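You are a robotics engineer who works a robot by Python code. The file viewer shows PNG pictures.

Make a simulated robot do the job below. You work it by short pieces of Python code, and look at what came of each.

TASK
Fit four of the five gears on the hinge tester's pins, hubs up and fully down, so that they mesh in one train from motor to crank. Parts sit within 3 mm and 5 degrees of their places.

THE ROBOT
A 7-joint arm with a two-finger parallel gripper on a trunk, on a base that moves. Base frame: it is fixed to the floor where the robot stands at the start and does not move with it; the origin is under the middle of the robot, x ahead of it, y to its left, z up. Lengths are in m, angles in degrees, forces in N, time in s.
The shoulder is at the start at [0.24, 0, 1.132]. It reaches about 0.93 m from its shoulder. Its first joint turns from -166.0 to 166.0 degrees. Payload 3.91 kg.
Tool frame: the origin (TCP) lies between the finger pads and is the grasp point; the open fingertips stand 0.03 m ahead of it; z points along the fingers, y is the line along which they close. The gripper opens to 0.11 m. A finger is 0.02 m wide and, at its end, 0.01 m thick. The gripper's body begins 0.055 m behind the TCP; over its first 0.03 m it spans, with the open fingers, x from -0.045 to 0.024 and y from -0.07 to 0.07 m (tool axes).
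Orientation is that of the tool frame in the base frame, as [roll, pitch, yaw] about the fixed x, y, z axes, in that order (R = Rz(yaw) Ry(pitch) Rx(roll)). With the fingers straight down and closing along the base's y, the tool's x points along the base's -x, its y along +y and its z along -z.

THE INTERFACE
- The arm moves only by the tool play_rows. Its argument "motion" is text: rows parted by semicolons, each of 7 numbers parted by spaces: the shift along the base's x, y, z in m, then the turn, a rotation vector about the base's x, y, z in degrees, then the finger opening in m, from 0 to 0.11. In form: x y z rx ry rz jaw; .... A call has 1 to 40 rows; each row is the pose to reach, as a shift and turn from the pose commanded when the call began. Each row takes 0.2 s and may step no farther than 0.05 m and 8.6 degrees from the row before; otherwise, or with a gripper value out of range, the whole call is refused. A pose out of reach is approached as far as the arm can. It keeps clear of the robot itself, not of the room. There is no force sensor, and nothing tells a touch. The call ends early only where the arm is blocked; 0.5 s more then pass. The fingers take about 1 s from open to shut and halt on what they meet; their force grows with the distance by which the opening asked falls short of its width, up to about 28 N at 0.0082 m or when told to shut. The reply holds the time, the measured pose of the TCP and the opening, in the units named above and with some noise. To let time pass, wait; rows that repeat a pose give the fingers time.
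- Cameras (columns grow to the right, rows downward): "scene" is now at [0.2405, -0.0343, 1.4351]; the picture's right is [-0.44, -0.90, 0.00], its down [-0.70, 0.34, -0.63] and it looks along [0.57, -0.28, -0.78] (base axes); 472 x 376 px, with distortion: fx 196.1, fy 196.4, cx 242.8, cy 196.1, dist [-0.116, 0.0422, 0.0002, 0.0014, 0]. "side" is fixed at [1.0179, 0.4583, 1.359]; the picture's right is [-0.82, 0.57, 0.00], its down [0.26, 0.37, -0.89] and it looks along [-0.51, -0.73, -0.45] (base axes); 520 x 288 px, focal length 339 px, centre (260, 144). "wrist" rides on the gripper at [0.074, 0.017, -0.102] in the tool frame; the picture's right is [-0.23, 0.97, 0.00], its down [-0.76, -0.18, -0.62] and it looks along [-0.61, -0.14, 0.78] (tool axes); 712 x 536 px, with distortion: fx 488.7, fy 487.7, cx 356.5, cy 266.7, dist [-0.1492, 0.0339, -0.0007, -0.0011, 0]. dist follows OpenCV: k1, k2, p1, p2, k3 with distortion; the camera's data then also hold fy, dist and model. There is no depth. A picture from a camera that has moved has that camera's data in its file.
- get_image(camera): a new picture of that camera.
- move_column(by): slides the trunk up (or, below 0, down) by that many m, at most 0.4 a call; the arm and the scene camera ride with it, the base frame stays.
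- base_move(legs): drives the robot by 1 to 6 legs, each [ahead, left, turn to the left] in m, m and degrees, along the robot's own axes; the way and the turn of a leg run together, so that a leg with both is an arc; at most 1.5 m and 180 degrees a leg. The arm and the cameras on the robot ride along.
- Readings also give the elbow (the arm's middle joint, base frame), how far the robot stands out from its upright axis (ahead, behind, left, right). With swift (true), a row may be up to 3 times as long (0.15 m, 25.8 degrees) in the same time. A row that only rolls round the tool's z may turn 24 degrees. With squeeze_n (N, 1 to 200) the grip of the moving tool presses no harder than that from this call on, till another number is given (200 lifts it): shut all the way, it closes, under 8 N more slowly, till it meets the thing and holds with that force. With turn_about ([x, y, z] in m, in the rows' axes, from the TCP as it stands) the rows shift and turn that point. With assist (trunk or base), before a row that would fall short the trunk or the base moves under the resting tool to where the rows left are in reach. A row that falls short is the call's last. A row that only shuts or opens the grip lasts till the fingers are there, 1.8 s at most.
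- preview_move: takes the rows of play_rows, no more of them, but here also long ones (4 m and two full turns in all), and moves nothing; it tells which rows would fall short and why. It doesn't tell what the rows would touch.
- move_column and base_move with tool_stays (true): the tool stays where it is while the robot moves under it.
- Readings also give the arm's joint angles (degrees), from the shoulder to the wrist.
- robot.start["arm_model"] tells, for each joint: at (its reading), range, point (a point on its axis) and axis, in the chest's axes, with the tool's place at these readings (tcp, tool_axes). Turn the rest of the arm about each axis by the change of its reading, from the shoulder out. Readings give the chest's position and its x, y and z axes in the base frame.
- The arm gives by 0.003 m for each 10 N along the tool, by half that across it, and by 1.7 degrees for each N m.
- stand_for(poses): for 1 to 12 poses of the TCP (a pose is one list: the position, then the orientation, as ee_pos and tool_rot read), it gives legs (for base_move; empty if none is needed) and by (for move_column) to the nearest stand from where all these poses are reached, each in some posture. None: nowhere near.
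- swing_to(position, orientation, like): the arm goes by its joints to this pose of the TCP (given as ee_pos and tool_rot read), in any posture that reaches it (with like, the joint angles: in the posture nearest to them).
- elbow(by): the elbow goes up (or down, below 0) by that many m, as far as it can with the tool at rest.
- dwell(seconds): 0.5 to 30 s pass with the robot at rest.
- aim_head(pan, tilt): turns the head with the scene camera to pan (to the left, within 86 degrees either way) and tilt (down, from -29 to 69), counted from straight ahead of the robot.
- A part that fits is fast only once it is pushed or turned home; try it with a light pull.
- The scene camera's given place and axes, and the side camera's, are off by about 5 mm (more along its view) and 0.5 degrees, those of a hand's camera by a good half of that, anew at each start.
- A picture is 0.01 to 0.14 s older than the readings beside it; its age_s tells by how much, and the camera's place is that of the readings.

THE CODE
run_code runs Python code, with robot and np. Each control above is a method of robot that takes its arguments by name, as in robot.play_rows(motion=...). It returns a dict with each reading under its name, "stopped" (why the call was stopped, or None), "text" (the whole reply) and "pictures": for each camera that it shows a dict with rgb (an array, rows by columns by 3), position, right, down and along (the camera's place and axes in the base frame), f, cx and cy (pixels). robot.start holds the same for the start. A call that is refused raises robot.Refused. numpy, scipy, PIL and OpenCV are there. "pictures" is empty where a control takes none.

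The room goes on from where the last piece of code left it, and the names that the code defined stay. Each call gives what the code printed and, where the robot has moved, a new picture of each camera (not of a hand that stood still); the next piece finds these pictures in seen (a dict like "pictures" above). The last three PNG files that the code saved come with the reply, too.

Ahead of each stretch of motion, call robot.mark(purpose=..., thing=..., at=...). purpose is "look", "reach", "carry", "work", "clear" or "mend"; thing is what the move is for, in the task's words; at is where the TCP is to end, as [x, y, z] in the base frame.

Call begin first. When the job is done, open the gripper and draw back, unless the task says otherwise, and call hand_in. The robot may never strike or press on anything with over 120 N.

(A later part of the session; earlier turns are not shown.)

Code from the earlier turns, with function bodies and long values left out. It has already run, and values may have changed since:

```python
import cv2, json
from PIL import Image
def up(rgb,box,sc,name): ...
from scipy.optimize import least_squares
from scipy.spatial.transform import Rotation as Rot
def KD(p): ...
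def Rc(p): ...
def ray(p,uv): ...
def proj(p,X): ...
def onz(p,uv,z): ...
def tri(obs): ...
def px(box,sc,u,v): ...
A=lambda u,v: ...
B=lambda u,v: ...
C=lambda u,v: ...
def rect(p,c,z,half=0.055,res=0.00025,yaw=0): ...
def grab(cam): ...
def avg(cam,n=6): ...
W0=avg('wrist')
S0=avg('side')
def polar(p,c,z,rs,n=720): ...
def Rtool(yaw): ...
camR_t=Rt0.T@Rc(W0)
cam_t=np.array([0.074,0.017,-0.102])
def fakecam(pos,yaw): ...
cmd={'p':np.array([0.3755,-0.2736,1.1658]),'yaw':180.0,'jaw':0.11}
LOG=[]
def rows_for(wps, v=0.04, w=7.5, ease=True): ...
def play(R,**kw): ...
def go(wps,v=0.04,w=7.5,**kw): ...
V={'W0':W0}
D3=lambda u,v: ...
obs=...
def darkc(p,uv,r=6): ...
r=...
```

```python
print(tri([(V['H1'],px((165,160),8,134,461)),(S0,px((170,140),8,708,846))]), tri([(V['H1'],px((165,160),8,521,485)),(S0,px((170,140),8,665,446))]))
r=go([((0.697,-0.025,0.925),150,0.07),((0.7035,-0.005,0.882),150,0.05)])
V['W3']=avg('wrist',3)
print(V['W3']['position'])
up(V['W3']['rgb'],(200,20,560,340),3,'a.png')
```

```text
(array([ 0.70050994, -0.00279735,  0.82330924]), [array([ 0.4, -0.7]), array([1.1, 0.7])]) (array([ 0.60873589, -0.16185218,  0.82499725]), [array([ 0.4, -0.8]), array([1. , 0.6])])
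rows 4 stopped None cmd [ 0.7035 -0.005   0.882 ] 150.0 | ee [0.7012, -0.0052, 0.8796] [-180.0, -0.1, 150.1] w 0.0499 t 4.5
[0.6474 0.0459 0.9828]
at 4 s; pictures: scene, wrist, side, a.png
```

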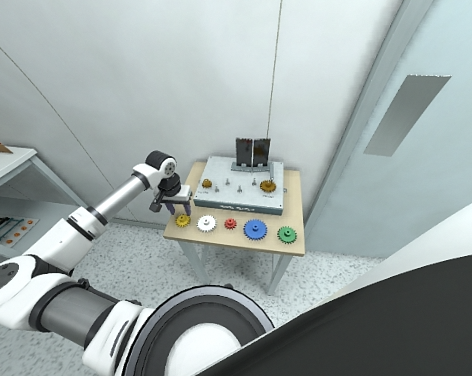

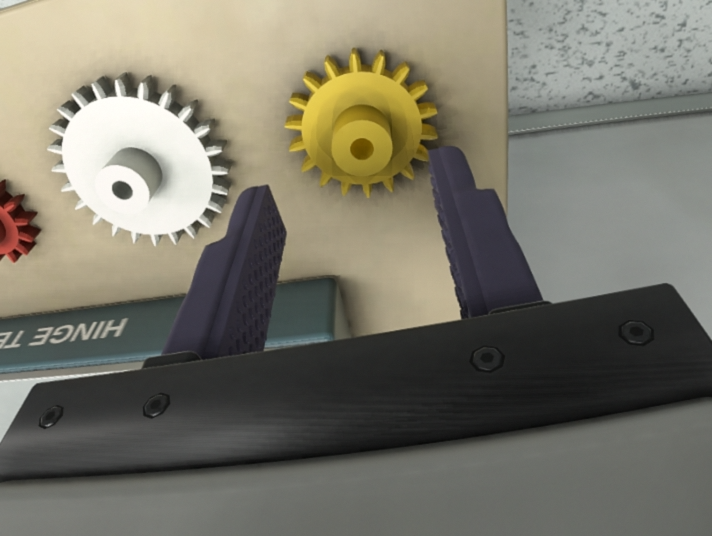

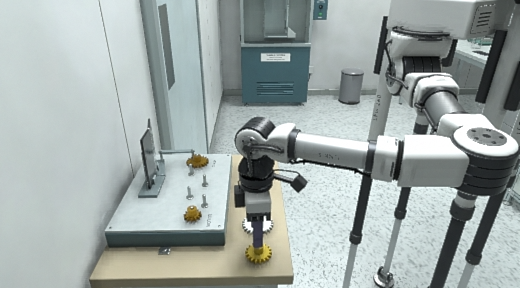

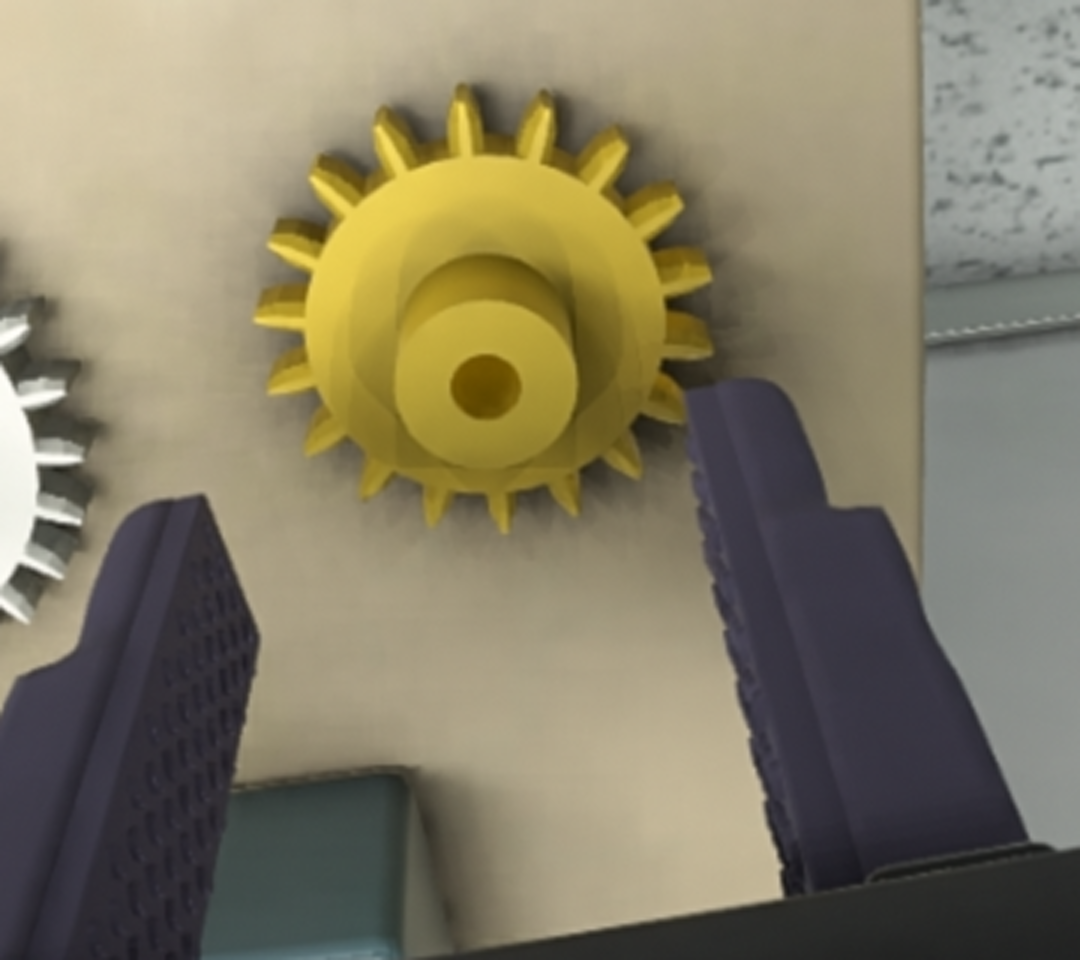

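```python
from scipy.ndimage import map_coordinates, gaussian_filter
# nominal tool-frame camera
def toolcam(dr=np.zeros(3),dt=np.zeros(3)):
    M=camR_t@Rot.from_rotvec(dr).as_matrix()
    q={k:W0[k] for k in('f','fy','cx','cy','dist')}
    q.update(position=cam_t+camR_t@dt,right=M[:,0],down=M[:,1],along=M[:,2]);return q
print(camR_t.T)
tc=toolcam()
for w in (0.1098,0.0499):
    for sy in(-1,1):
        for sx in (1,-1): print(w,sy,sx,proj(tc,[sx*.01,sy*w/2,.03]).round(1))
print(px((200,20),3,203,493),px((200,20),3,260,637),px((200,20),3,685,392))
a=np.hstack([cv2.resize(V['W1']['rgb'][190:270,150:230],None,fx=8,fy=8,interpolation=cv2.INTER_CUBIC),cv2.resize(V['W1']['rgb'][120:200,505:585],None,fx=8,fy=8,interpolation=cv2.INTER_CUBIC)])
b=np.hstack([cv2.resize(V['W3']['rgb'][170:250,225:305],None,fx=8,fy=8,interpolation=cv2.INTER_CUBIC),cv2.resize(V['W3']['rgb'][135:215,410:490],None,fx=8,fy=8,interpolation=cv2.INTER_CUBIC)])
Image.fromarray(np.vstack([a,b])).save('a.png')
```

```text
[[-2.27783204e-01  9.73711869e-01  9.24596381e-05]
 [-7.61171127e-01 -1.78003721e-01 -6.23645084e-01]
 [-6.07234162e-01 -1.42126253e-01  7.81707619e-01]]
0.1098 -1 1 [182.2 201.4]
0.1098 -1 -1 [207.3 250.3]
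0.1098 1 1 [534.5 127.3]
0.1098 1 -1 [535.9 186.3]
0.0499 -1 1 [270.5 181.3]
0.0499 -1 -1 [290.5 233.6]
0.0499 1 1 [432.9 147. ]
0.0499 1 -1 [441.7 204.1]
[267.33333333 184.        ] [286.33333333 232.        ] [428.         150.33333333]
at 4 s; pictures: a.png
```

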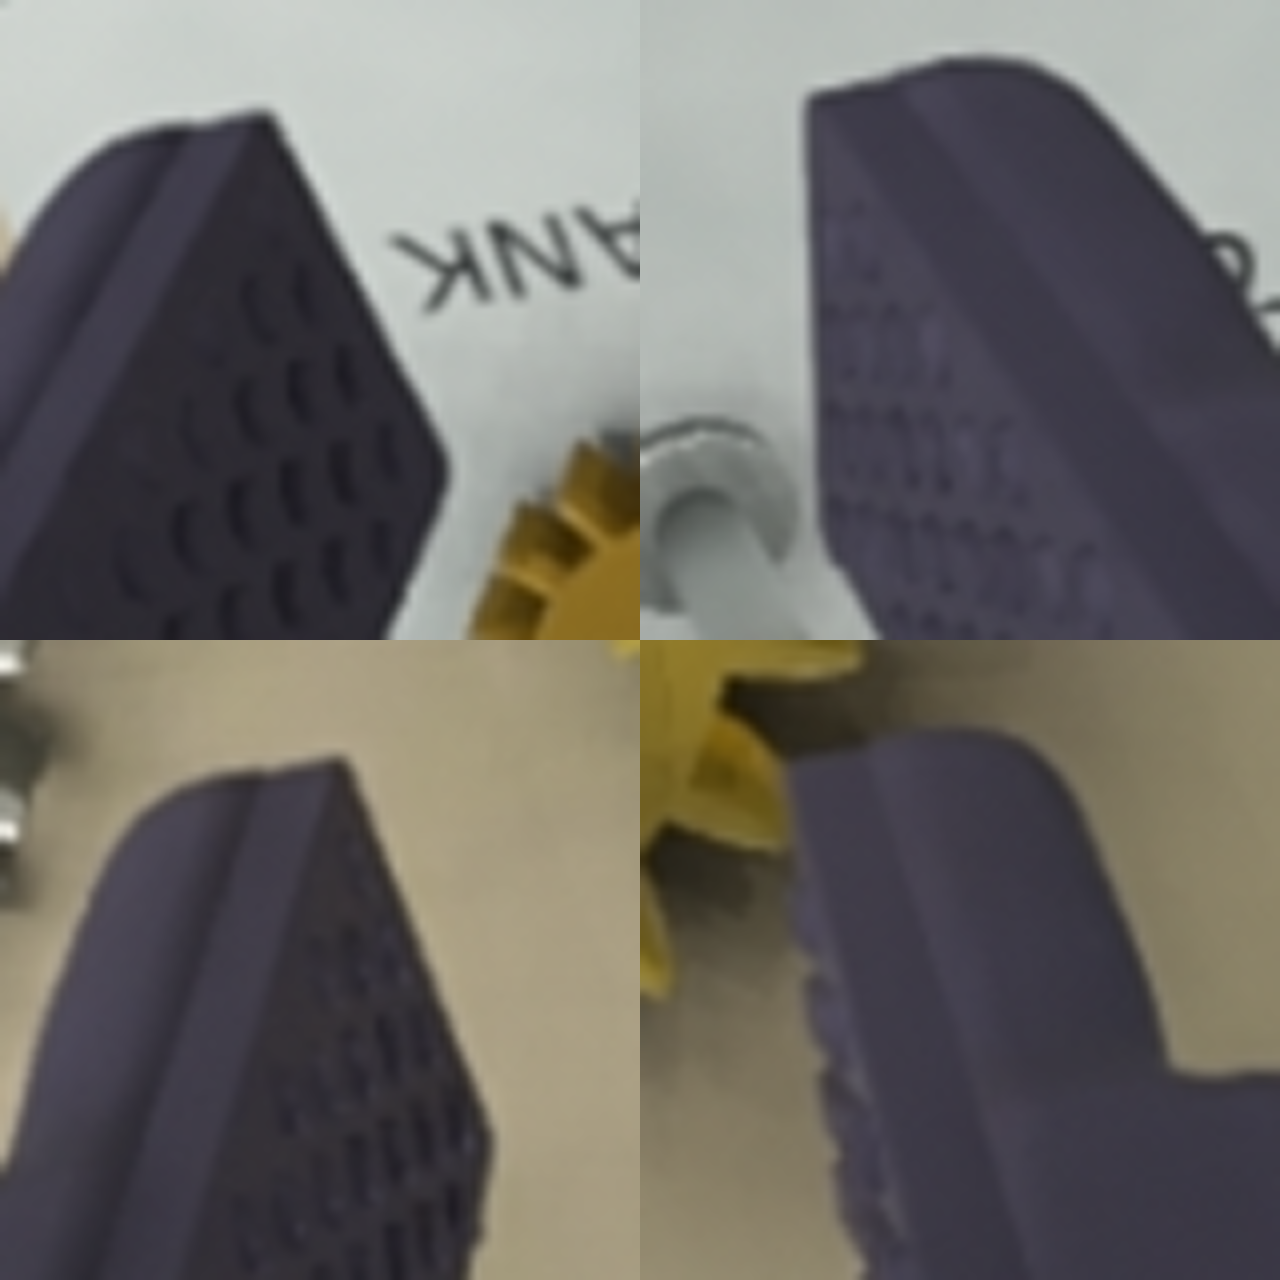

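```python
FING=[(0.1098,-1,1,px((150,190),8,270,106)),(0.1098,-1,-1,px((150,190),8,451,468)),(0.1098,1,1,px((505,120),8,804-640,94)),(0.1098,1,-1,px((505,120),8,821-640,540)),
(0.0499,-1,1,px((225,170),8,346,754-640)),(0.0499,-1,-1,px((225,170),8,495,1138-640)),(0.0499,1,1,px((410,135),8,786-640,760-640))]
NT={'green':22,'blue':28,'red':14,'white':24,'yellow':18,'crank':20,'motor':12}
PAR={'mr':np.zeros(3),'mt':np.zeros(3),'fing':np.array([0.0092,0.03,0.0]),
 'zt':np.array([0.8225]),'dims':np.array([0.018,0.011,0.0042,0.00375]), # hub height, hub r, bore r, dedendum
 'zc':np.array([0.849]),'pin':np.array([0.008,0.0035,0.875]), # collar r, pin r, tip ball centre z
 'zh':np.array([0.875]),
 'green':np.array([0.4795,-0.3268]),'blue':np.array([0.5496,-0.2346]),'red':np.array([0.6108,-0.1616]),'white':np.array([0.651,-0.082]),'yellow':np.array([0.703,-0.003]),
 'crank':np.array([0.675,-0.356]),'motor':np.array([0.792,-0.141]),
 'p1':np.array([0.7489,-0.1668]),'p2':np.array([0.7653,-0.2196]),'p3':np.array([0.7084,-0.2483]),'p4':np.array([0.715,-0.317]),
 'sFR':np.array([0.5745,-0.3508,0.848]),'sFL':np.array([0.7553,-0.0818,0.8453])}
def cam(vw,P=None):
    P=P or PAR; p=V[vw]; e=P.get('e'+vw,np.zeros(6))
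    M0=Rc(p); M=M0@Rot.from_rotvec(P['mr']+e[:3]).as_matrix()
    q={k:p[k] for k in('f','fy','cx','cy','dist','rgb')}
    q.update(position=p['position']+M0@P['mt']+e[3:],right=M[:,0],down=M[:,1],along=M[:,2]);return q
# point stage
PT=[]
for k in('green','blue','red'):
    for vw,uv in obs[k].items(): PT.append((vw,k,'zt',uv,0.4))
for vw,k,uv,r in[('W3','white',[121,190],12),('W2','white',[361.6,6.5],0),('W3','yellow',px((200,20),3,486,386),0)]:
    PT.append((vw,k,'zt',np.array(uv,float),0.6))
for k in('sFR','sFL'):
    for vw,uv in obs[k].items(): PT.append((vw,k,None,np.array(uv,float),0.6))
for k in('p1','p2','p3'):
    for vw,uv in obs[k+'t'].items(): PT.append((vw,k,'tip',uv,0.7))
PT.append(('W1','p4','tip',D3(430,465),0.7))
PT+= [('W0','crank','tip',obs['crt']['W0'],1.),('W1','crank','tip',obs['crt']['W1'],1.),('W2','motor','tip',D3(823,452),1.)]
def pack(P,keys): return np.concatenate([P[k] for k in keys])
def unpack(x,keys,P):
    P=dict(P);i=0
    for k in keys: n=len(P[k]);P[k]=x[i:i+n];i+=n
    return P
def prior(P,views):
    r=[P['mr']/np.radians(0.4),P['mt']/0.003,(P['fing']-[0.0095,0.03,0])/[0.001,0.0007,0.0005]]
    for vw in views: r.append(P['e'+vw]/np.r_[[np.radians(0.04)]*3,[0.0003]*3])
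    tc=toolcam(P['mr'],P['mt'])
    for w,sy,sx,uv in FING: r.append((proj(tc,[sx*P['fing'][0],sy*(w/2+P['fing'][2]),P['fing'][1]])-uv)/0.5)
    return r
def ptres(P,cams,L):
    r=[]
    for vw,k,zk,uv,sg in L:
        X=P[k] if zk is None else np.r_[P[k],P['zt'][0] if zk=='zt' else P['pin'][2]]
        r.append((proj(cams[vw],X)-uv)/sg)
    return r
views=['W0','W1','W2','W3']
for vw in views: PAR['e'+vw]=np.zeros(6)
keys=[k for k in PAR if k not in('dims','zc','zh')]
def f(x):
    P=unpack(x,keys,PAR);cams={vw:cam(vw,P) for vw in views}
    return np.concatenate(prior(P,views)+ptres(P,cams,PT)+[(P['pin'][:2]-[0.008,0.0035])/0.001])
sol=least_squares(f,pack(PAR,keys),x_scale=0.001)
PAR=unpack(sol.x,keys,PAR)
np.set_printoptions(precision=4,suppress=True,linewidth=160)
for k in keys: print(k,PAR[k])
print(np.round(sol.fun,1))
```

```text
mr [-0.0025 -0.004  -0.0021]
mt [ 0.0021  0.0001 -0.0057]
fing [0.0097 0.0302 0.0006]
zt [0.8253]
pin [0.008  0.0035 0.8808]
green [ 0.4775 -0.3267]
blue [ 0.548  -0.2334]
red [ 0.6096 -0.1601]
white [ 0.6495 -0.0799]
yellow [ 0.7018 -0.0004]
crank [ 0.6744 -0.3549]
motor [ 0.79   -0.1371]
p1 [ 0.7468 -0.1637]
p2 [ 0.7624 -0.2158]
p3 [ 0.7058 -0.244 ]
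p4 [ 0.7133 -0.3128]
sFR [ 0.5742 -0.3512  0.8508]
sFL [ 0.7532 -0.0793  0.8507]
eW0 [-0.0001 -0.0005 -0.0001 -0.0001 -0.0002  0.0001]
eW1 [-0.      0.0009  0.0006  0.0004  0.0003 -0.0003]
eW2 [ 0.0002 -0.0005 -0.0001 -0.0003 -0.      0.0002]
eW3 [-0.     -0.0001 -0.     -0.     -0.0001  0.    ]
[-0.4 -0.6 -0.3  0.7  0.  -1.9  0.2  0.3  1.3 -0.1 -0.7 -0.2 -0.2 -0.6  0.3 -0.   1.2  0.8  1.3  0.9 -1.   0.3 -0.7 -0.1 -1.  -0.   0.6 -0.  -0.1 -0.  -0.1
 -0.2  0.1 -0.5 -0.2  1.1  0.5  0.4 -0.1  0.1 -1.6 -0.3 -0.4  0.2  0.9 -0.8  1.1 -1.1 -0.4  0.8 -0.4  0.1  0.1  0.6  0.3 -0.7 -0.2  0.5  0.   0.   0.4 -0.2
 -0.2 -0.2  0.1  0.2 -0.  -0.  -0.  -0.4  0.7  0.  -0.5  0.   0.1 -0.  -0.1 -0.3 -0.1  0.2  0.  -0.1 -0.4  0.1  0.4  0.  -0.1 -0.   0.1  0.  -0.  -0.1  0.1
  0.  -0.1 -0.   0.  -0.   0. ]
at 4 s; pictures: none, as the robot has not moved
```

```python
GEARS=['green','blue','red','white','yellow']
PINS=['p1','p2','p3','p4']
def circ(c,r,z,a): return np.c_[c[0]+r*np.cos(a),c[1]+r*np.sin(a),np.full(len(a),z)]
def curve(P,q,name,kind,a):
    c=P[name]
    if name in NT:
        zt=P['zt'][0] if name in GEARS else P['zh'][0]
        hh,hr,br,dd=P['dims']
        if kind=='hub': return circ(c,hr,zt,a)
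        if kind=='bore': return circ(c,br,zt,a)
        if kind=='root': return circ(c,NT[name]*0.0015-dd,zt-hh,a)
    if kind=='collar': return circ(c,P['pin'][0],P['zc'][0],a)
    if kind in('sideL','sideR'):
        d=c-q['position'][:2]; d=d/np.linalg.norm(d); n=np.array([-d[1],d[0]])*(1 if kind=='sideL' else -1)
        return np.c_[np.tile(c+n*P['pin'][1],(len(a),1)),P['zc'][0]+a]
    if kind=='tip':
        C_=np.r_[c,P['pin'][2]]; d=C_-q['position'];d/=np.linalg.norm(d)
        e1=np.cross(d,[0,0,1]);e1/=np.linalg.norm(e1);e2=np.cross(e1,d)
        return C_+P['pin'][1]*(np.outer(np.sin(a),e1)+np.outer(np.cos(a),e2))
def handmask(rgb):
    g=gaussian_filter(rgb.astype(float),(1.2,1.2,0));R_,G_,B_=g[...,0],g[...,1],g[...,2]
    m=(B_>G_+4)&(R_>G_-1)&(g.max(2)<125)&(R_<B_+3)
    m=cv2.morphologyEx(m.astype(np.uint8),cv2.MORPH_OPEN,np.ones((5,5)))
    cv2.fillPoly(m,[np.array([[0,385],[20,372],[356,334],[670,278],[712,268],[712,536],[0,536]])],1)
    m=cv2.morphologyEx(m,cv2.MORPH_CLOSE,np.ones((25,25)))
    return cv2.dilate(m,np.ones((9,9)))>0
def edge(img,uv,nrm,rng):
    s=np.arange(-rng-1,rng+1.01,0.25)
    pp=uv[:,None,:]+s[None,:,None]*nrm[:,None,:]
    I=np.stack([map_coordinates(img[...,c],[pp[...,1],pp[...,0]],order=3,prefilter=False,mode='nearest') for c in range(3)],-1)
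    g=np.linalg.norm(I[:,4:]-I[:,:-4],axis=2); s2=s[2:-2]
    i=g.argmax(1); ok=(i>0)&(i<len(s2)-1); i=np.clip(i,1,len(s2)-2); k=np.arange(len(i))
    a,b,c=g[k,i-1],g[k,i],g[k,i+1]; d=0.5*(a-c)/np.minimum(a-2*b+c,-1e-6)
    return s2[i]+0.25*np.clip(d,-1,1),b,ok
def hidden_by_cyl(q,X,c,r,z0,z1):
    o=q['position']; h=np.zeros(len(X),bool)
    for z in np.linspace(z0,z1,12):
        t=(z-X[:,2])/(o[2]-X[:,2]); Y=X[:,:2]+t[:,None]*(o[:2]-X[:,:2])
        h|=(np.linalg.norm(Y-c,axis=1)<r)&(t>1e-4)
    return h
VIS={'W0':['green','blue','red','crank','p3','p4'],'W1':GEARS+PINS+['crank'],'W2':GEARS+PINS+['motor'],'W3':['white','yellow']}
def measure(P,views,rng,VIS=VIS):
    E=[]
    for vw in views:
        q=cam(vw,P); 
        if 'f32' not in V[vw]: V[vw]['f32']=V[vw]['rgb'].astype(np.float32);V[vw]['mask']=handmask(V[vw]['rgb'])
        img=V[vw]['f32'];mask=V[vw]['mask']
        for name in VIS[vw]:
            kinds=['hub','bore','root'] if name in GEARS else (['hub','root'] if name in NT else ['collar','sideL','sideR','tip'])
            for kind in kinds:
                n={'hub':40,'bore':20,'root':80,'collar':24}.get(kind)
                a=np.arange(n)*2*np.pi/n if n else (np.linspace(-1.2,1.2,9) if kind=='tip' else np.linspace(0.012,0.027,8))
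                if kind=='collar':
                    d=P[name]-q['position'][:2]; a=np.arctan2(d[1],d[0])+np.r_[np.linspace(0.7,1.6,6),-np.linspace(0.7,1.6,6)]
                X=curve(P,q,name,kind,a); uv=proj(q,X); t=proj(q,curve(P,q,name,kind,a+1e-4))-uv
                t/=np.linalg.norm(t,axis=1)[:,None]; nr=np.c_[t[:,1],-t[:,0]]
                ok=(uv[:,0]>4)&(uv[:,0]<707)&(uv[:,1]>4)&(uv[:,1]<531)
                ok[ok]&=~mask[uv[ok,1].astype(int),uv[ok,0].astype(int)]
                if kind=='root': ok&=~hidden_by_cyl(q,X,P[name],P['dims'][1]+0.0015,X[0,2],X[0,2]+P['dims'][0])
                if ok.sum()<3: continue
                d,g,k=edge(img,uv[ok],nr[ok],rng); k&=g>(5 if name in PINS else 8)
                if k.sum()>=3: E.append((vw,name,kind,a[ok][k],(uv[ok]+d[:,None]*nr[ok])[k],nr[ok][k]))
    return E
def eres(P,cams,E): return [((proj(cams[vw],curve(P,cams[vw],n,k,a))-uv)*nr).sum(1)/0.6 for vw,n,k,a,uv,nr in E]
def overlay(P,vw,box,sc,E=None):
    x0,y0,x1,y1=box;im=cv2.resize(V[vw]['rgb'][y0:y1,x0:x1],None,fx=sc,fy=sc,interpolation=cv2.INTER_CUBIC);q=cam(vw,P)
    for v_,n,k,a,uv,nr in E:
        if v_!=vw: continue
        for u in proj(q,curve(P,q,n,k,a)): cv2.circle(im,tuple(np.round((u-[x0,y0]+.5)*sc-.5).astype(int).tolist()),1,(255,0,255),-1)
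    return im
PAR['zh']=np.array([0.8785]);PAR['zc']=np.array([0.8535]);PAR['dims']=np.array([0.016,0.011,0.0042,0.00375])
def solve(views,rngs,PTs,VIS=VIS):
    global PAR
    keys=list(PAR)
    for rng in rngs:
        E=measure(PAR,views,rng,VIS);P0_=dict(PAR)
        def f(x):
            P=unpack(x,keys,PAR);cams={vw:cam(vw,P) for vw in views}
            e=np.concatenate(eres(P,cams,E)); e=np.sign(e)*np.sqrt(np.log1p(e*e))
            return np.concatenate(prior(P,views)+ptres(P,cams,PTs)+[e,(x-x0)/0.02])
        x0=pack(PAR,keys);sol=least_squares(f,x0,x_scale=0.001,max_nfev=8)
        PAR=unpack(sol.x,keys,PAR);e=np.concatenate(eres(PAR,{vw:cam(vw) for vw in views},E))*0.6
        print(rng,len(e),np.median(np.abs(e)),sol.cost)
    return E
PT2=[(a,b,c,d,e*(2 if c else 1)) for a,b,c,d,e in PT]
E=solve(views,[3.5,2.5,2,1.5],PT2)
for k in PAR: print(k,PAR[k])
Image.fromarray(overlay(PAR,'W3',(40,30,450,260),3,E)).save('a.png')
Image.fromarray(overlay(PAR,'W1',(190,160,540,330),4,E)).save('b.png')
Image.fromarray(overlay(PAR,'W2',(150,200,500,370),4,E)).save('c.png')
```

```text
3.5 1763 0.10561350977100159 258.0837966300024
2.5 1787 0.1012597761667215 175.61467914467016
2 1789 0.0991168598351115 144.27608370638495
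1.5 1802 0.09920305478305028 128.31799099250873
mr [-0.0011 -0.0031 -0.001 ]
mt [ 0.002   0.0003 -0.0057]
fing [0.0097 0.0303 0.0007]
zt [0.8251]
dims [0.016  0.011  0.0041 0.0037]
zc [0.8526]
pin [0.0089 0.0039 0.8795]
zh [0.8788]
green [ 0.4777 -0.3261]
blue [ 0.548 -0.233]
red [ 0.6097 -0.1597]
white [ 0.6494 -0.0796]
yellow [ 0.7018 -0.0005]
crank [ 0.6742 -0.3545]
motor [ 0.7904 -0.137 ]
p1 [ 0.7471 -0.164 ]
p2 [ 0.7625 -0.216 ]
p3 [ 0.7059 -0.2443]
p4 [ 0.7138 -0.3131]
sFR [ 0.5743 -0.3509  0.8501]
sFL [ 0.7538 -0.0791  0.8499]
eW0 [-0.0004 -0.0003 -0.0005 -0.0001 -0.0002  0.0004]
eW1 [ 0.0003  0.001   0.0011  0.0006 -0.     -0.001 ]
eW2 [ 0.0002 -0.0007  0.0001 -0.0002  0.0001  0.0003]
eW3 [ 0.0001 -0.0002 -0.0001 -0.0002  0.0001  0.0003]
at 4 s; pictures: a.png, b.png, c.png
```

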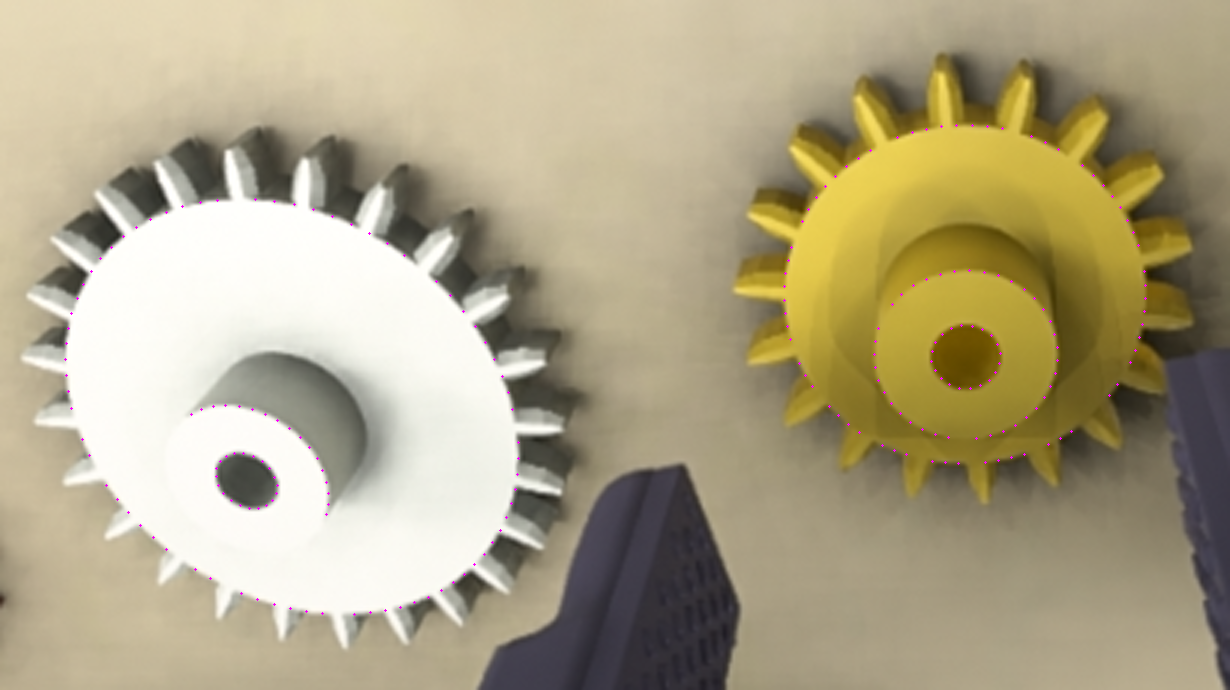

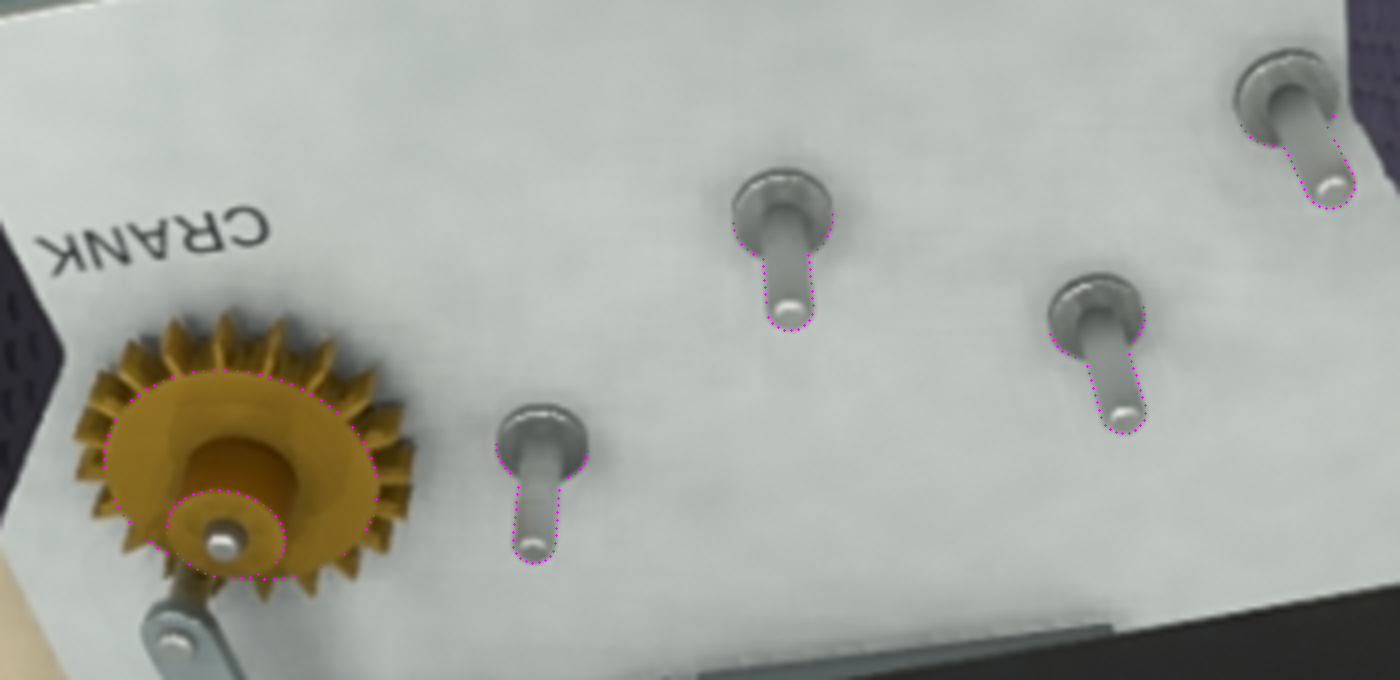

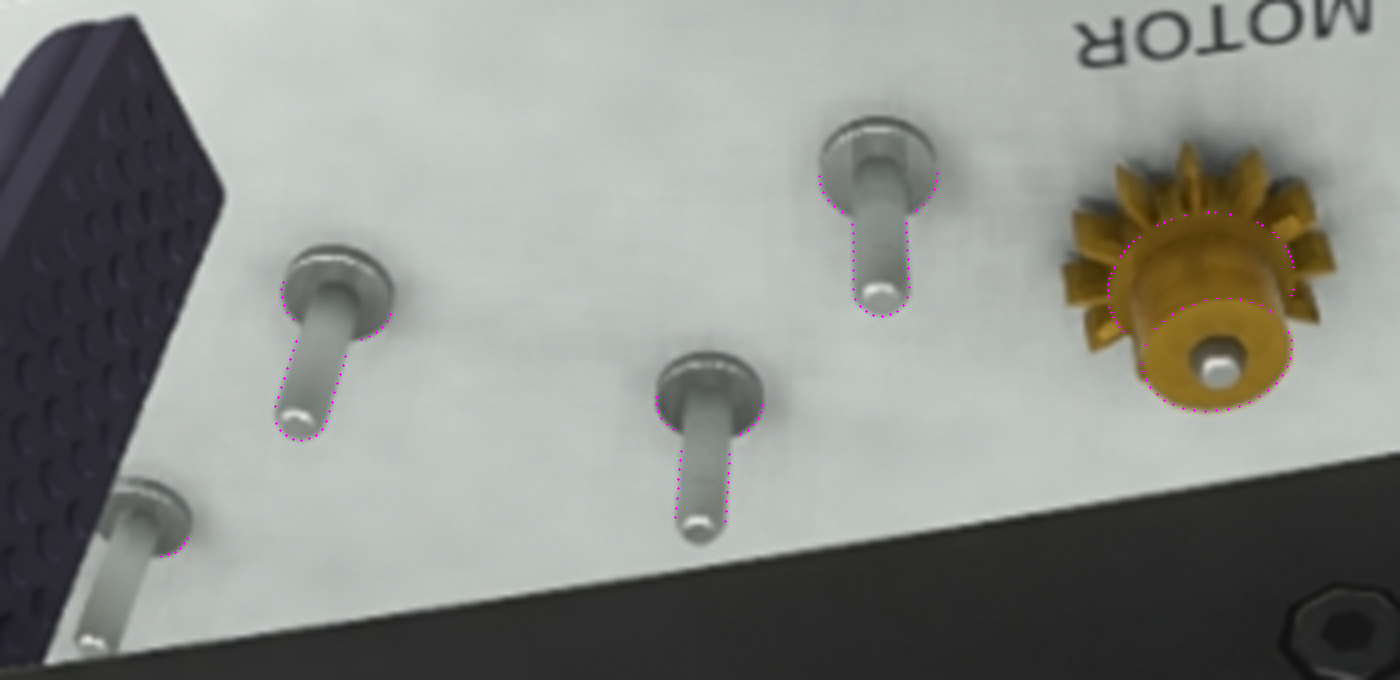

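```python
def phase(q,c,ztop,N,name=None,mask=None,excl=None,show=True,ph=None):
    rp=N*0.0015; rs=np.linspace(rp-0.0028,rp+0.0012,6); n=1440;a=np.arange(n)*2*np.pi/n
    z=ztop-0.0008
    I=polar(q,c,z,rs,n).mean(0)
    X=circ(c,rp,z,a);uv=proj(q,X)
    ok=(uv[:,0]>3)&(uv[:,0]<708)&(uv[:,1]>3)&(uv[:,1]<532)
    if mask is not None: ok[ok]&=~mask[uv[ok,1].astype(int),uv[ok,0].astype(int)]
    ok&=~hidden_by_cyl(q,circ(c,rp-0.003,z,a),np.array(c),0.012,z,z+0.017)
    if excl is not None: ok&=~excl(X)
    d=np.array(c)-q['position'][:2];az=np.arctan2(d[1],d[0]); i0=int(round(az/(2*np.pi)*n))
    sym=ok&ok[(2*i0-np.arange(n))%n]
    if sym.sum()>n/5: ok=sym
    ref=np.median(polar(q,c,ztop,np.array([rp-0.005]),n)[0][ok],axis=0)
    s=-np.linalg.norm(I-ref,axis=1)
    from scipy.ndimage import uniform_filter1d,gaussian_filter1d
    s=s-uniform_filter1d(s,int(round(n/N)),mode='wrap')
    w=gaussian_filter1d(ok.astype(float),n/N/4,mode='wrap')*ok
    F=(w*s*np.exp(1j*N*a)).sum()
    p=np.degrees(np.angle(F))/N if ph is None else ph
    half=rp+0.008;res=2*half/480
    im=rect(q,c,ztop-0.0008,half,res)
    for k in range(N):
        t=np.radians(p)+k*2*np.pi/N
        P_=[(int(round(239.5-r*np.sin(t)/res)),int(round(239.5-r*np.cos(t)/res))) for r in(rp-0.006,rp+0.003)]
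        cv2.line(im,P_[0],P_[1],(255,0,255),1)
    cv2.putText(im,'%s %.1f'%(name,p),(5,20),0,0.6,(0,0,0),2)
    return p,im
PH={};ims=[]
for k,vw in [('yellow','W3'),('blue','W2'),('red','W2'),('green','W1'),('crank','W1'),('motor','W2')]:
    zt=(PAR['zt'][0] if k in GEARS else PAR['zh'][0])-0.016
    PH[k],im=phase(cam(vw),PAR[k],zt,NT[k],k,V[vw]['mask']);ims.append(im)
Image.fromarray(np.vstack([np.hstack(ims[:3]),np.hstack(ims[3:])])).save('a.png')
print(PH)
for k,vw in [('blue','W0'),('red','W0'),('green','W0'),('crank','W0'),('blue','W1'),('red','W1')]:
    zt=(PAR['zt'][0] if k in GEARS else PAR['zh'][0])-0.016
    print(k,vw,phase(cam(vw),PAR[k],zt,NT[k],k,V[vw]['mask'])[0])
```

```text
{'yellow': np.float64(3.114514934388764), 'blue': np.float64(-4.599959660737833), 'red': np.float64(-2.9421532419380427), 'green': np.float64(7.614667262866306), 'crank': np.float64(-7.183784264731399), 'motor': np.float64(-3.3866043186936063)}
blue W0 -4.585551608222902
red W0 -3.1169388322999976
green W0 7.7321004740967885
crank W0 -6.48914951420974
blue W1 -5.283981488211529
red W1 -4.866098976922446
at 4 s; pictures: a.png
```

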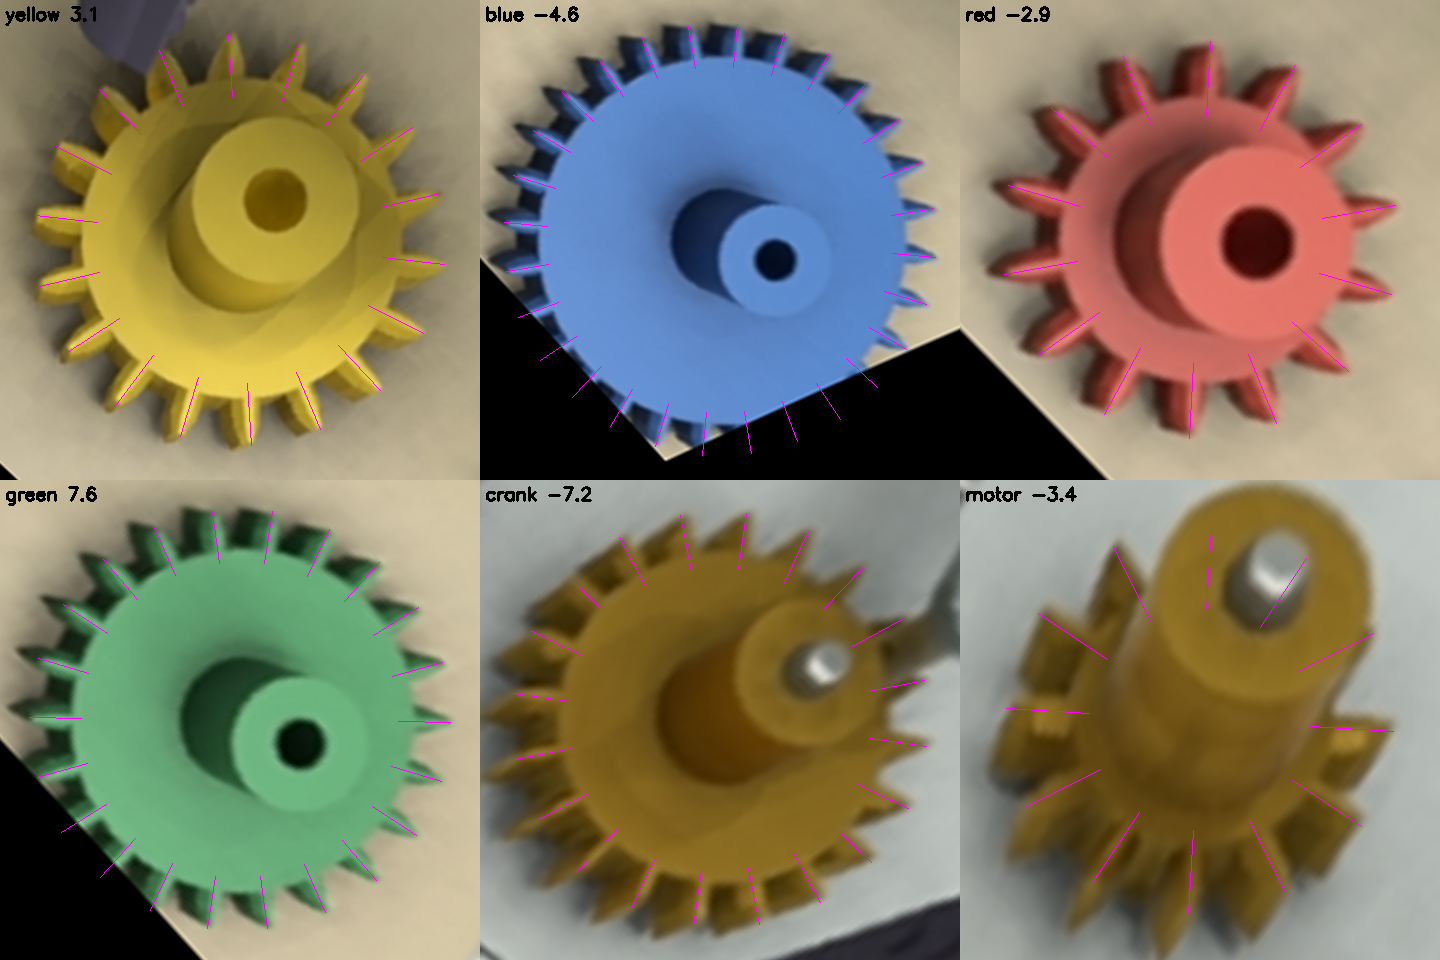

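```python
SEAT={'crank':'crank','yellow':'p4','blue':'p3','red':'p2','green':'p1','motor':'motor'}
CH=['crank','yellow','blue','red','green','motor']
def wrap(x,p=1.): return (x+p/2)%p-p/2
def ang(a,b): d=PAR[SEAT[b]]-PAR[SEAT[a]];return np.degrees(np.arctan2(d[1],d[0]))
def mesherr(a,pa,b,pb):
    t=ang(a,b);return wrap(NT[a]*(t-pa)/360+NT[b]*(t+180-pb)/360-0.5)
def ideal(a,pa,b,e=0):
    t=ang(a,b);return wrap(t+180-(0.5+e-NT[a]*(t-pa)/360)*360/NT[b],360/NT[b])
def plan(known):
    i=max(CH.index(k) for k in known if k!='motor'); ch=CH[i:]
    p=known[ch[0]]
    for a,b in zip(ch[:-2],ch[1:-1]): p=ideal(a,p,b)
    m=mesherr(ch[-2],p,'motor',known['motor']);n=len(ch)-1
    out={};p=known[ch[0]]
    for j,(a,b) in enumerate(zip(ch[:-2],ch[1:-1])): p=ideal(a,p,b,m/n*(-1)**(n-1-j));out[b]=p
    al={**known,**out}
    print('mismatch',round(m,3),[(a,b,round(mesherr(a,al[a],b,al[b]),3)) for a,b in zip(ch[:-1],ch[1:])])
    return out
TG=plan({'crank':PH['crank'],'motor':PH['motor']});print(TG,{k:round(wrap(TG[k]-PH[k],360/NT[k]),1) for k in TG})
def toolpose(vw,P=None):
    q=cam(vw,P);P=P or PAR;tc=toolcam(P['mr'],P['mt'])
    R=Rc(q)@Rc(tc).T; return q['position']-R@tc['position'],R
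for vw in views:
    p,R=toolpose(vw);print(vw,p,Rot.from_matrix(R).as_euler('xyz',degrees=True))
print(cmd)
```

```text
mismatch 0.02 [('crank', 'yellow', np.float64(0.004)), ('yellow', 'blue', np.float64(-0.004)), ('blue', 'red', np.float64(0.004)), ('red', 'green', np.float64(-0.004)), ('green', 'motor', np.float64(0.004))]
{'yellow': np.float64(-4.354976048480296), 'blue': np.float64(0.6668640612476171), 'red': np.float64(-11.729695619146877), 'green': np.float64(-6.291300038154576)} {'yellow': np.float64(-7.5), 'blue': np.float64(5.3), 'red': np.float64(-8.8), 'green': np.float64(2.5)}
W0 [ 0.3762 -0.2733  1.165 ] [-179.9619    0.0151 -179.9899]
W1 [ 0.6123 -0.1855  1.0395] [-179.9775    0.1097  150.1135]
W2 [ 0.6723 -0.1052  0.9857] [-179.8806    0.0427  150.1216]
W3 [ 0.7027 -0.0053  0.8808] [179.8732  -0.1772 150.0535]
{'p': array([ 0.7035, -0.005 ,  0.882 ]), 'yaw': np.float64(150.0), 'jaw': np.float64(0.05)}
at 4 s; pictures: none, as the robot has not moved
```

```python
g=np.array([0.7020,-0.0003,0.8425])
robot.mark(purpose='reach',thing='yellow gear',at=g.tolist())
R=rows_for([(g+[0,0,0.018],150,0.045),(g,150,0.04)],v=0.015)
r=play(np.vstack([R,np.r_[g,150,0.0]]))
V['G1']=avg('wrist',3)
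up(V['G1']['rgb'],(220,60,500,320),4,'a.png')
```

```text
rows 4 stopped None cmd [ 0.702  -0.0003  0.8425] 150.0 | ee [0.7005, -0.0014, 0.8416] [-179.9, -0.1, 150.1] w 0.0208 t 5.9
at 6 s; pictures: scene, wrist, side, a.png
```

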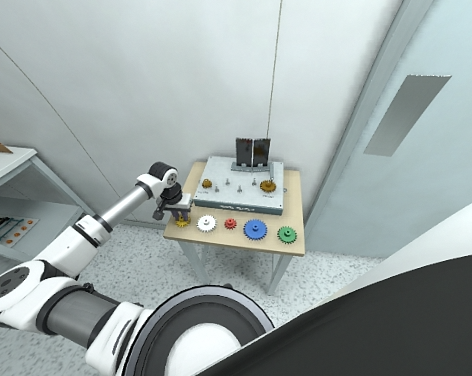

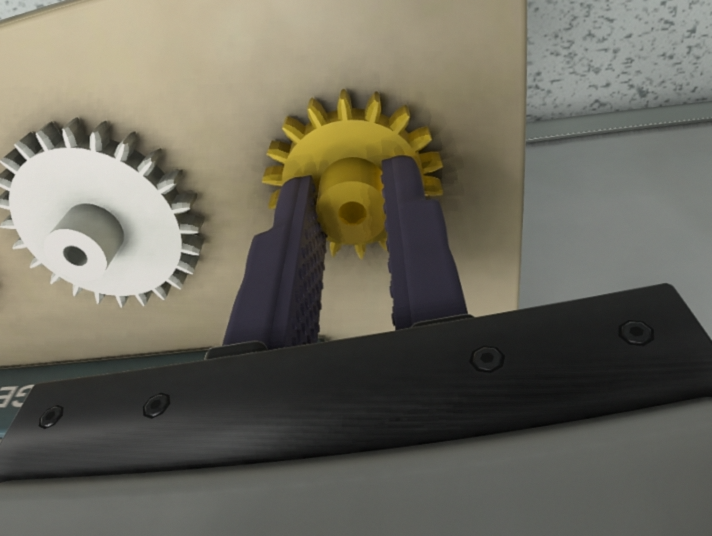

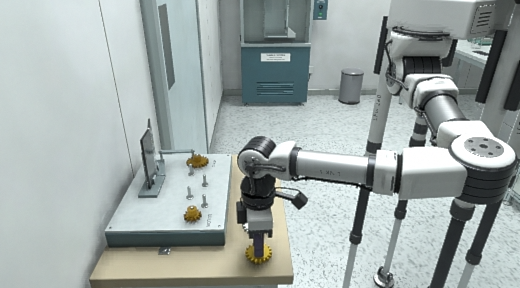

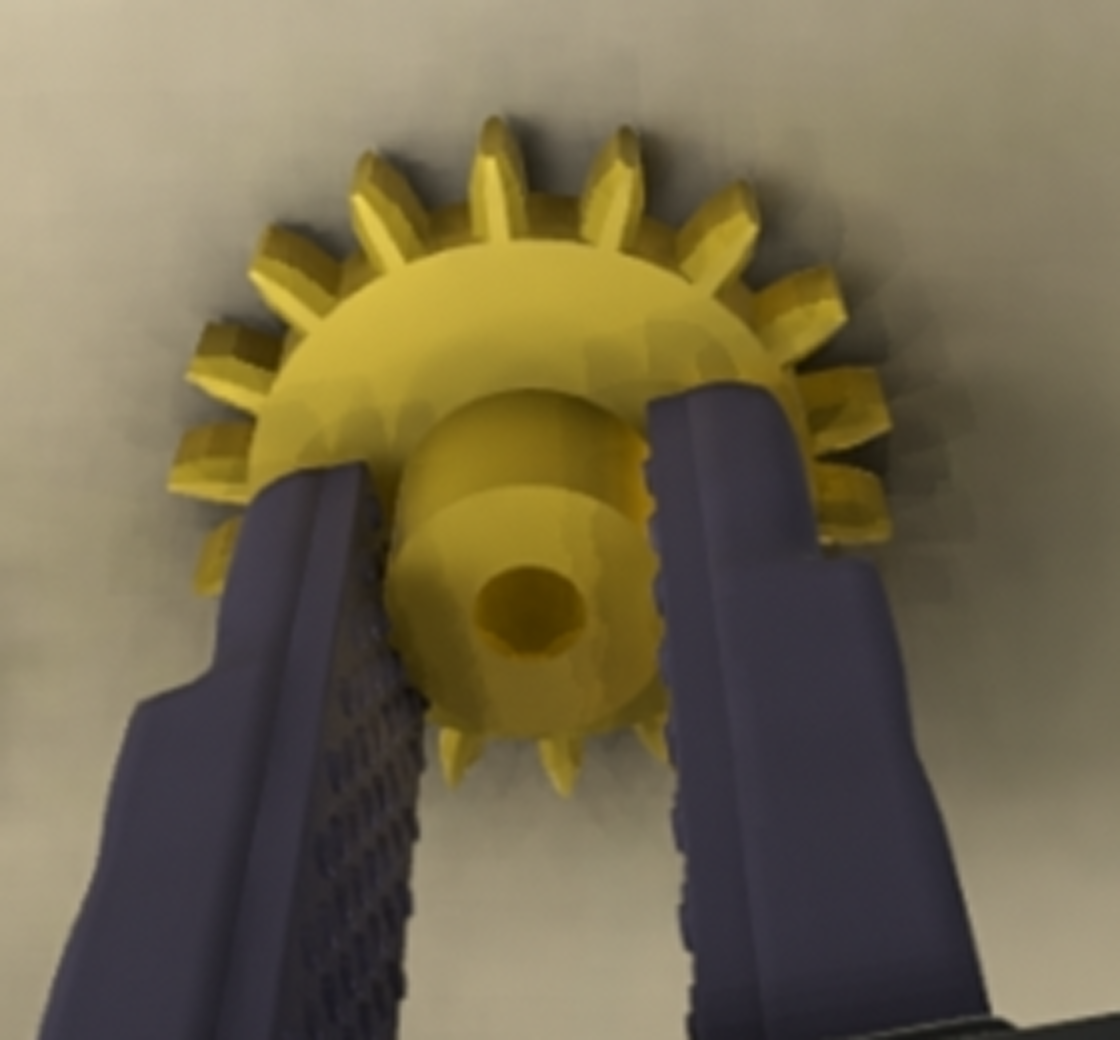

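```python
def inhand(vw,name,x0=None,tilt=True,show=None):
    tc=toolcam(PAR['mr'],PAR['mt']); rgb=V[vw]['rgb'];img=rgb.astype(np.float32);mask=handmask2(rgb)
    hh,hr,br,dd=PAR['dims']
    def crv(x,kind,a):
        r,z={'hub':(hr,0),'bore':(br,0),'root':(NT[name]*0.0015-dd,hh)}[kind]
        return circ([0,0],r,z,a)@Rot.from_rotvec([x[3],x[4],0]).as_matrix().T+x[:3]
    x=np.array([0,0,0.0172,0,0.]) if x0 is None else np.array(x0,float)
    for rng in(5,3.5,2,1.5):
        E=[]
        for kind,n in(('hub',48),('bore',24),('root',120)):
            a=np.arange(n)*2*np.pi/n
            if kind=='root': a=a[np.cos(a)>-0.1]
            uv=proj(tc,crv(x,kind,a));t=proj(tc,crv(x,kind,a+1e-4))-uv;t/=np.linalg.norm(t,axis=1)[:,None];nr=np.c_[t[:,1],-t[:,0]]
            ok=~mask[uv[:,1].astype(int),uv[:,0].astype(int)]
            d,g_,k=edge(img,uv[ok],nr[ok],rng);k&=g_>4
            E.append((kind,a[ok][k],(uv[ok]+d[:,None]*nr[ok])[k],nr[ok][k]))
        def f(x): return np.concatenate([((proj(tc,crv(x,k,a))-uv)*nr).sum(1)/0.4 for k,a,uv,nr in E]+[x[3:]/(0.02 if tilt else 1e-5)])
        s_=least_squares(f,x,x_scale=0.001,loss='cauchy');x=s_.x
    bot=x[:3]+Rot.from_rotvec([x[3],x[4],0]).as_matrix()@[0,0,0.026]
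    print('in hand',name,'top mm',np.round(x[:3]*1e3,2),'tilt',np.round(np.degrees(x[3:]),2),'bottom',np.round(bot*1e3,2),'med',round(np.median(np.abs(s_.fun))*0.4,2),len(s_.fun))
    if show:
        x0_,y0_,sc=200,40,3;im=cv2.resize(rgb[y0_:300,x0_:520],None,fx=sc,fy=sc,interpolation=cv2.INTER_CUBIC)
        for k,a,uv,nr in E:
            for u in proj(tc,crv(x,k,a)): cv2.circle(im,tuple(np.round((u-[x0_,y0_]+.5)*sc-.5).astype(int).tolist()),1,(255,0,255),-1)
        Image.fromarray(im).save(show)
    return x,bot
FM=None
def handmask2(rgb):
    m=np.zeros((536,712),np.uint8)
    cv2.fillPoly(m,[np.array([[0,385],[20,372],[356,334],[670,278],[712,268],[712,536],[0,536]])],1)
    cv2.fillPoly(m,[np.array([[222,348],[252,236],[273,226],[280,183],[291,177],[311,174],[326,236],[320,345]]),np.array([[382,160],[400,154],[416,160],[424,198],[440,201],[468,318],[392,332],[388,235]])],1)
    return cv2.dilate(m,np.ones((7,7)))>0
def handphase(vw,name,x):
    # tooth phase in the base frame if the tool had yaw 180 (add yaw-180 for other yaws)
    q=cam0=None;tc=toolcam(PAR['mr'],PAR['mt']);R=Rtool(180);M=R@Rc(tc)
    q=dict(tc);q.update(position=R@tc['position'],right=M[:,0],down=M[:,1],along=M[:,2],rgb=V[vw]['rgb'])
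    c=R@(x[:3]+Rot.from_rotvec([x[3],x[4],0]).as_matrix()@[0,0,0.016])
    return phase(q,c[:2],c[2],NT[name],name,handmask2(None))
xh,bot=inhand('G1','yellow',show='a.png');inhand('G1','yellow',tilt=False)
ph,im=handphase('G1','yellow',xh);print(ph,wrap(ph-30,20));Image.fromarray(im).save('b.png')
print(toolpose('G1')[0])
```

```text
in hand yellow top mm [ 0.38 -0.1  17.75] tilt [ 0.14 -0.4 ] bottom [ 0.2  -0.16 43.75] med 0.12 85
in hand yellow top mm [ 0.24 -0.14 18.03] tilt [ 0. -0.] bottom [ 0.24 -0.14 44.03] med 0.1 82
-6.8464718924937165 3.1535281075062827
[0.7012 0.0003 0.843 ]
at 6 s; pictures: a.png, b.png
```

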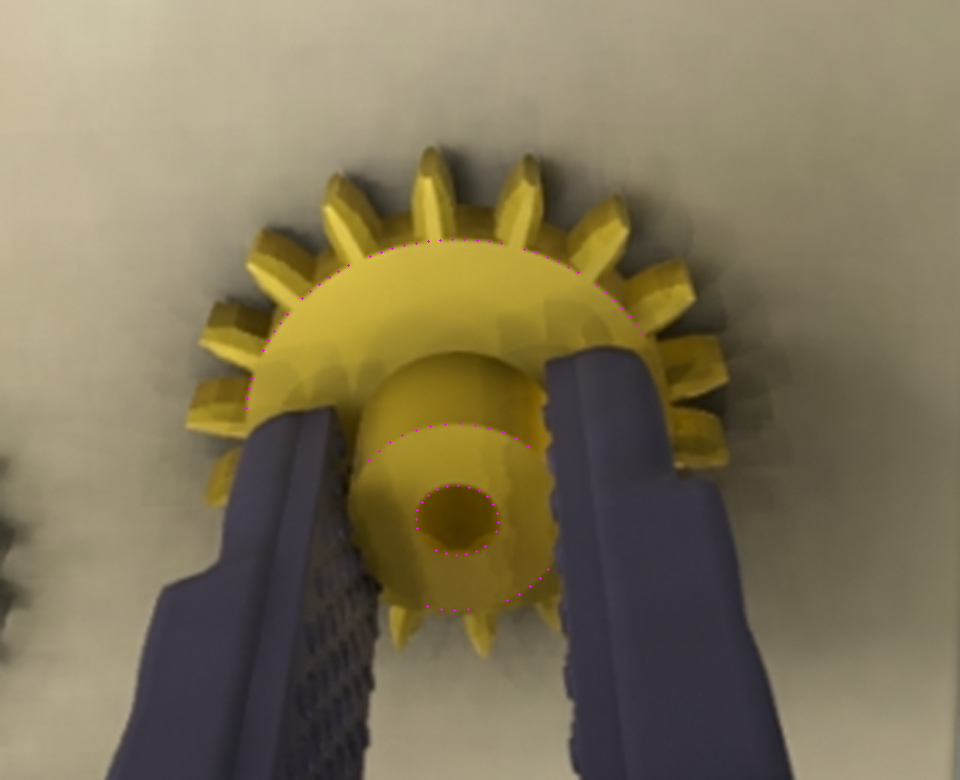

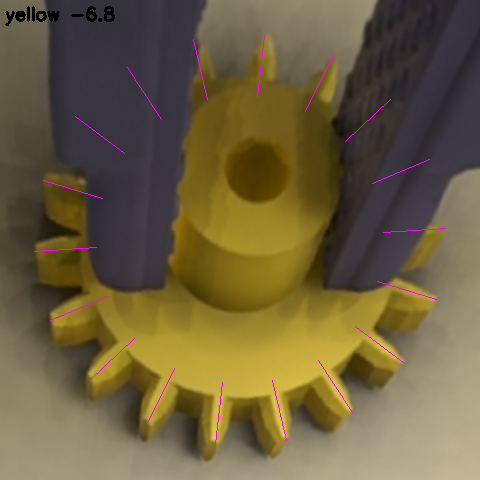

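```python
yaw=150+wrap(TG['yellow']-(ph-30),20);print(yaw)
def tcp_for(pin,bot,yaw): return PAR[pin]-(Rtool(yaw)@bot)[:2]
xy=tcp_for('p4',bot,yaw)
robot.mark(purpose='carry',thing='yellow gear',at=[*xy.tolist(),0.8965])
r=go([(g+[0,-0.002,0.045],150,0),([0.703,-0.05,0.945],149,0),([0.711,-0.25,0.955],yaw+1,0),([*xy,0.935],yaw,0)],v=0.035)
V['A1']=avg('wrist',3)
up(V['A1']['rgb'],(100,40,660,360),2,'a.png')
```

```text
142.49149584401343
rows 12 stopped None cmd [ 0.714  -0.3131  0.935 ] 142.49 | ee [0.7123, -0.3159, 0.9356] [179.7, -0.1, 142.5] w 0.0208 t 8.8
at 9 s; pictures: scene, wrist, side, a.png
```

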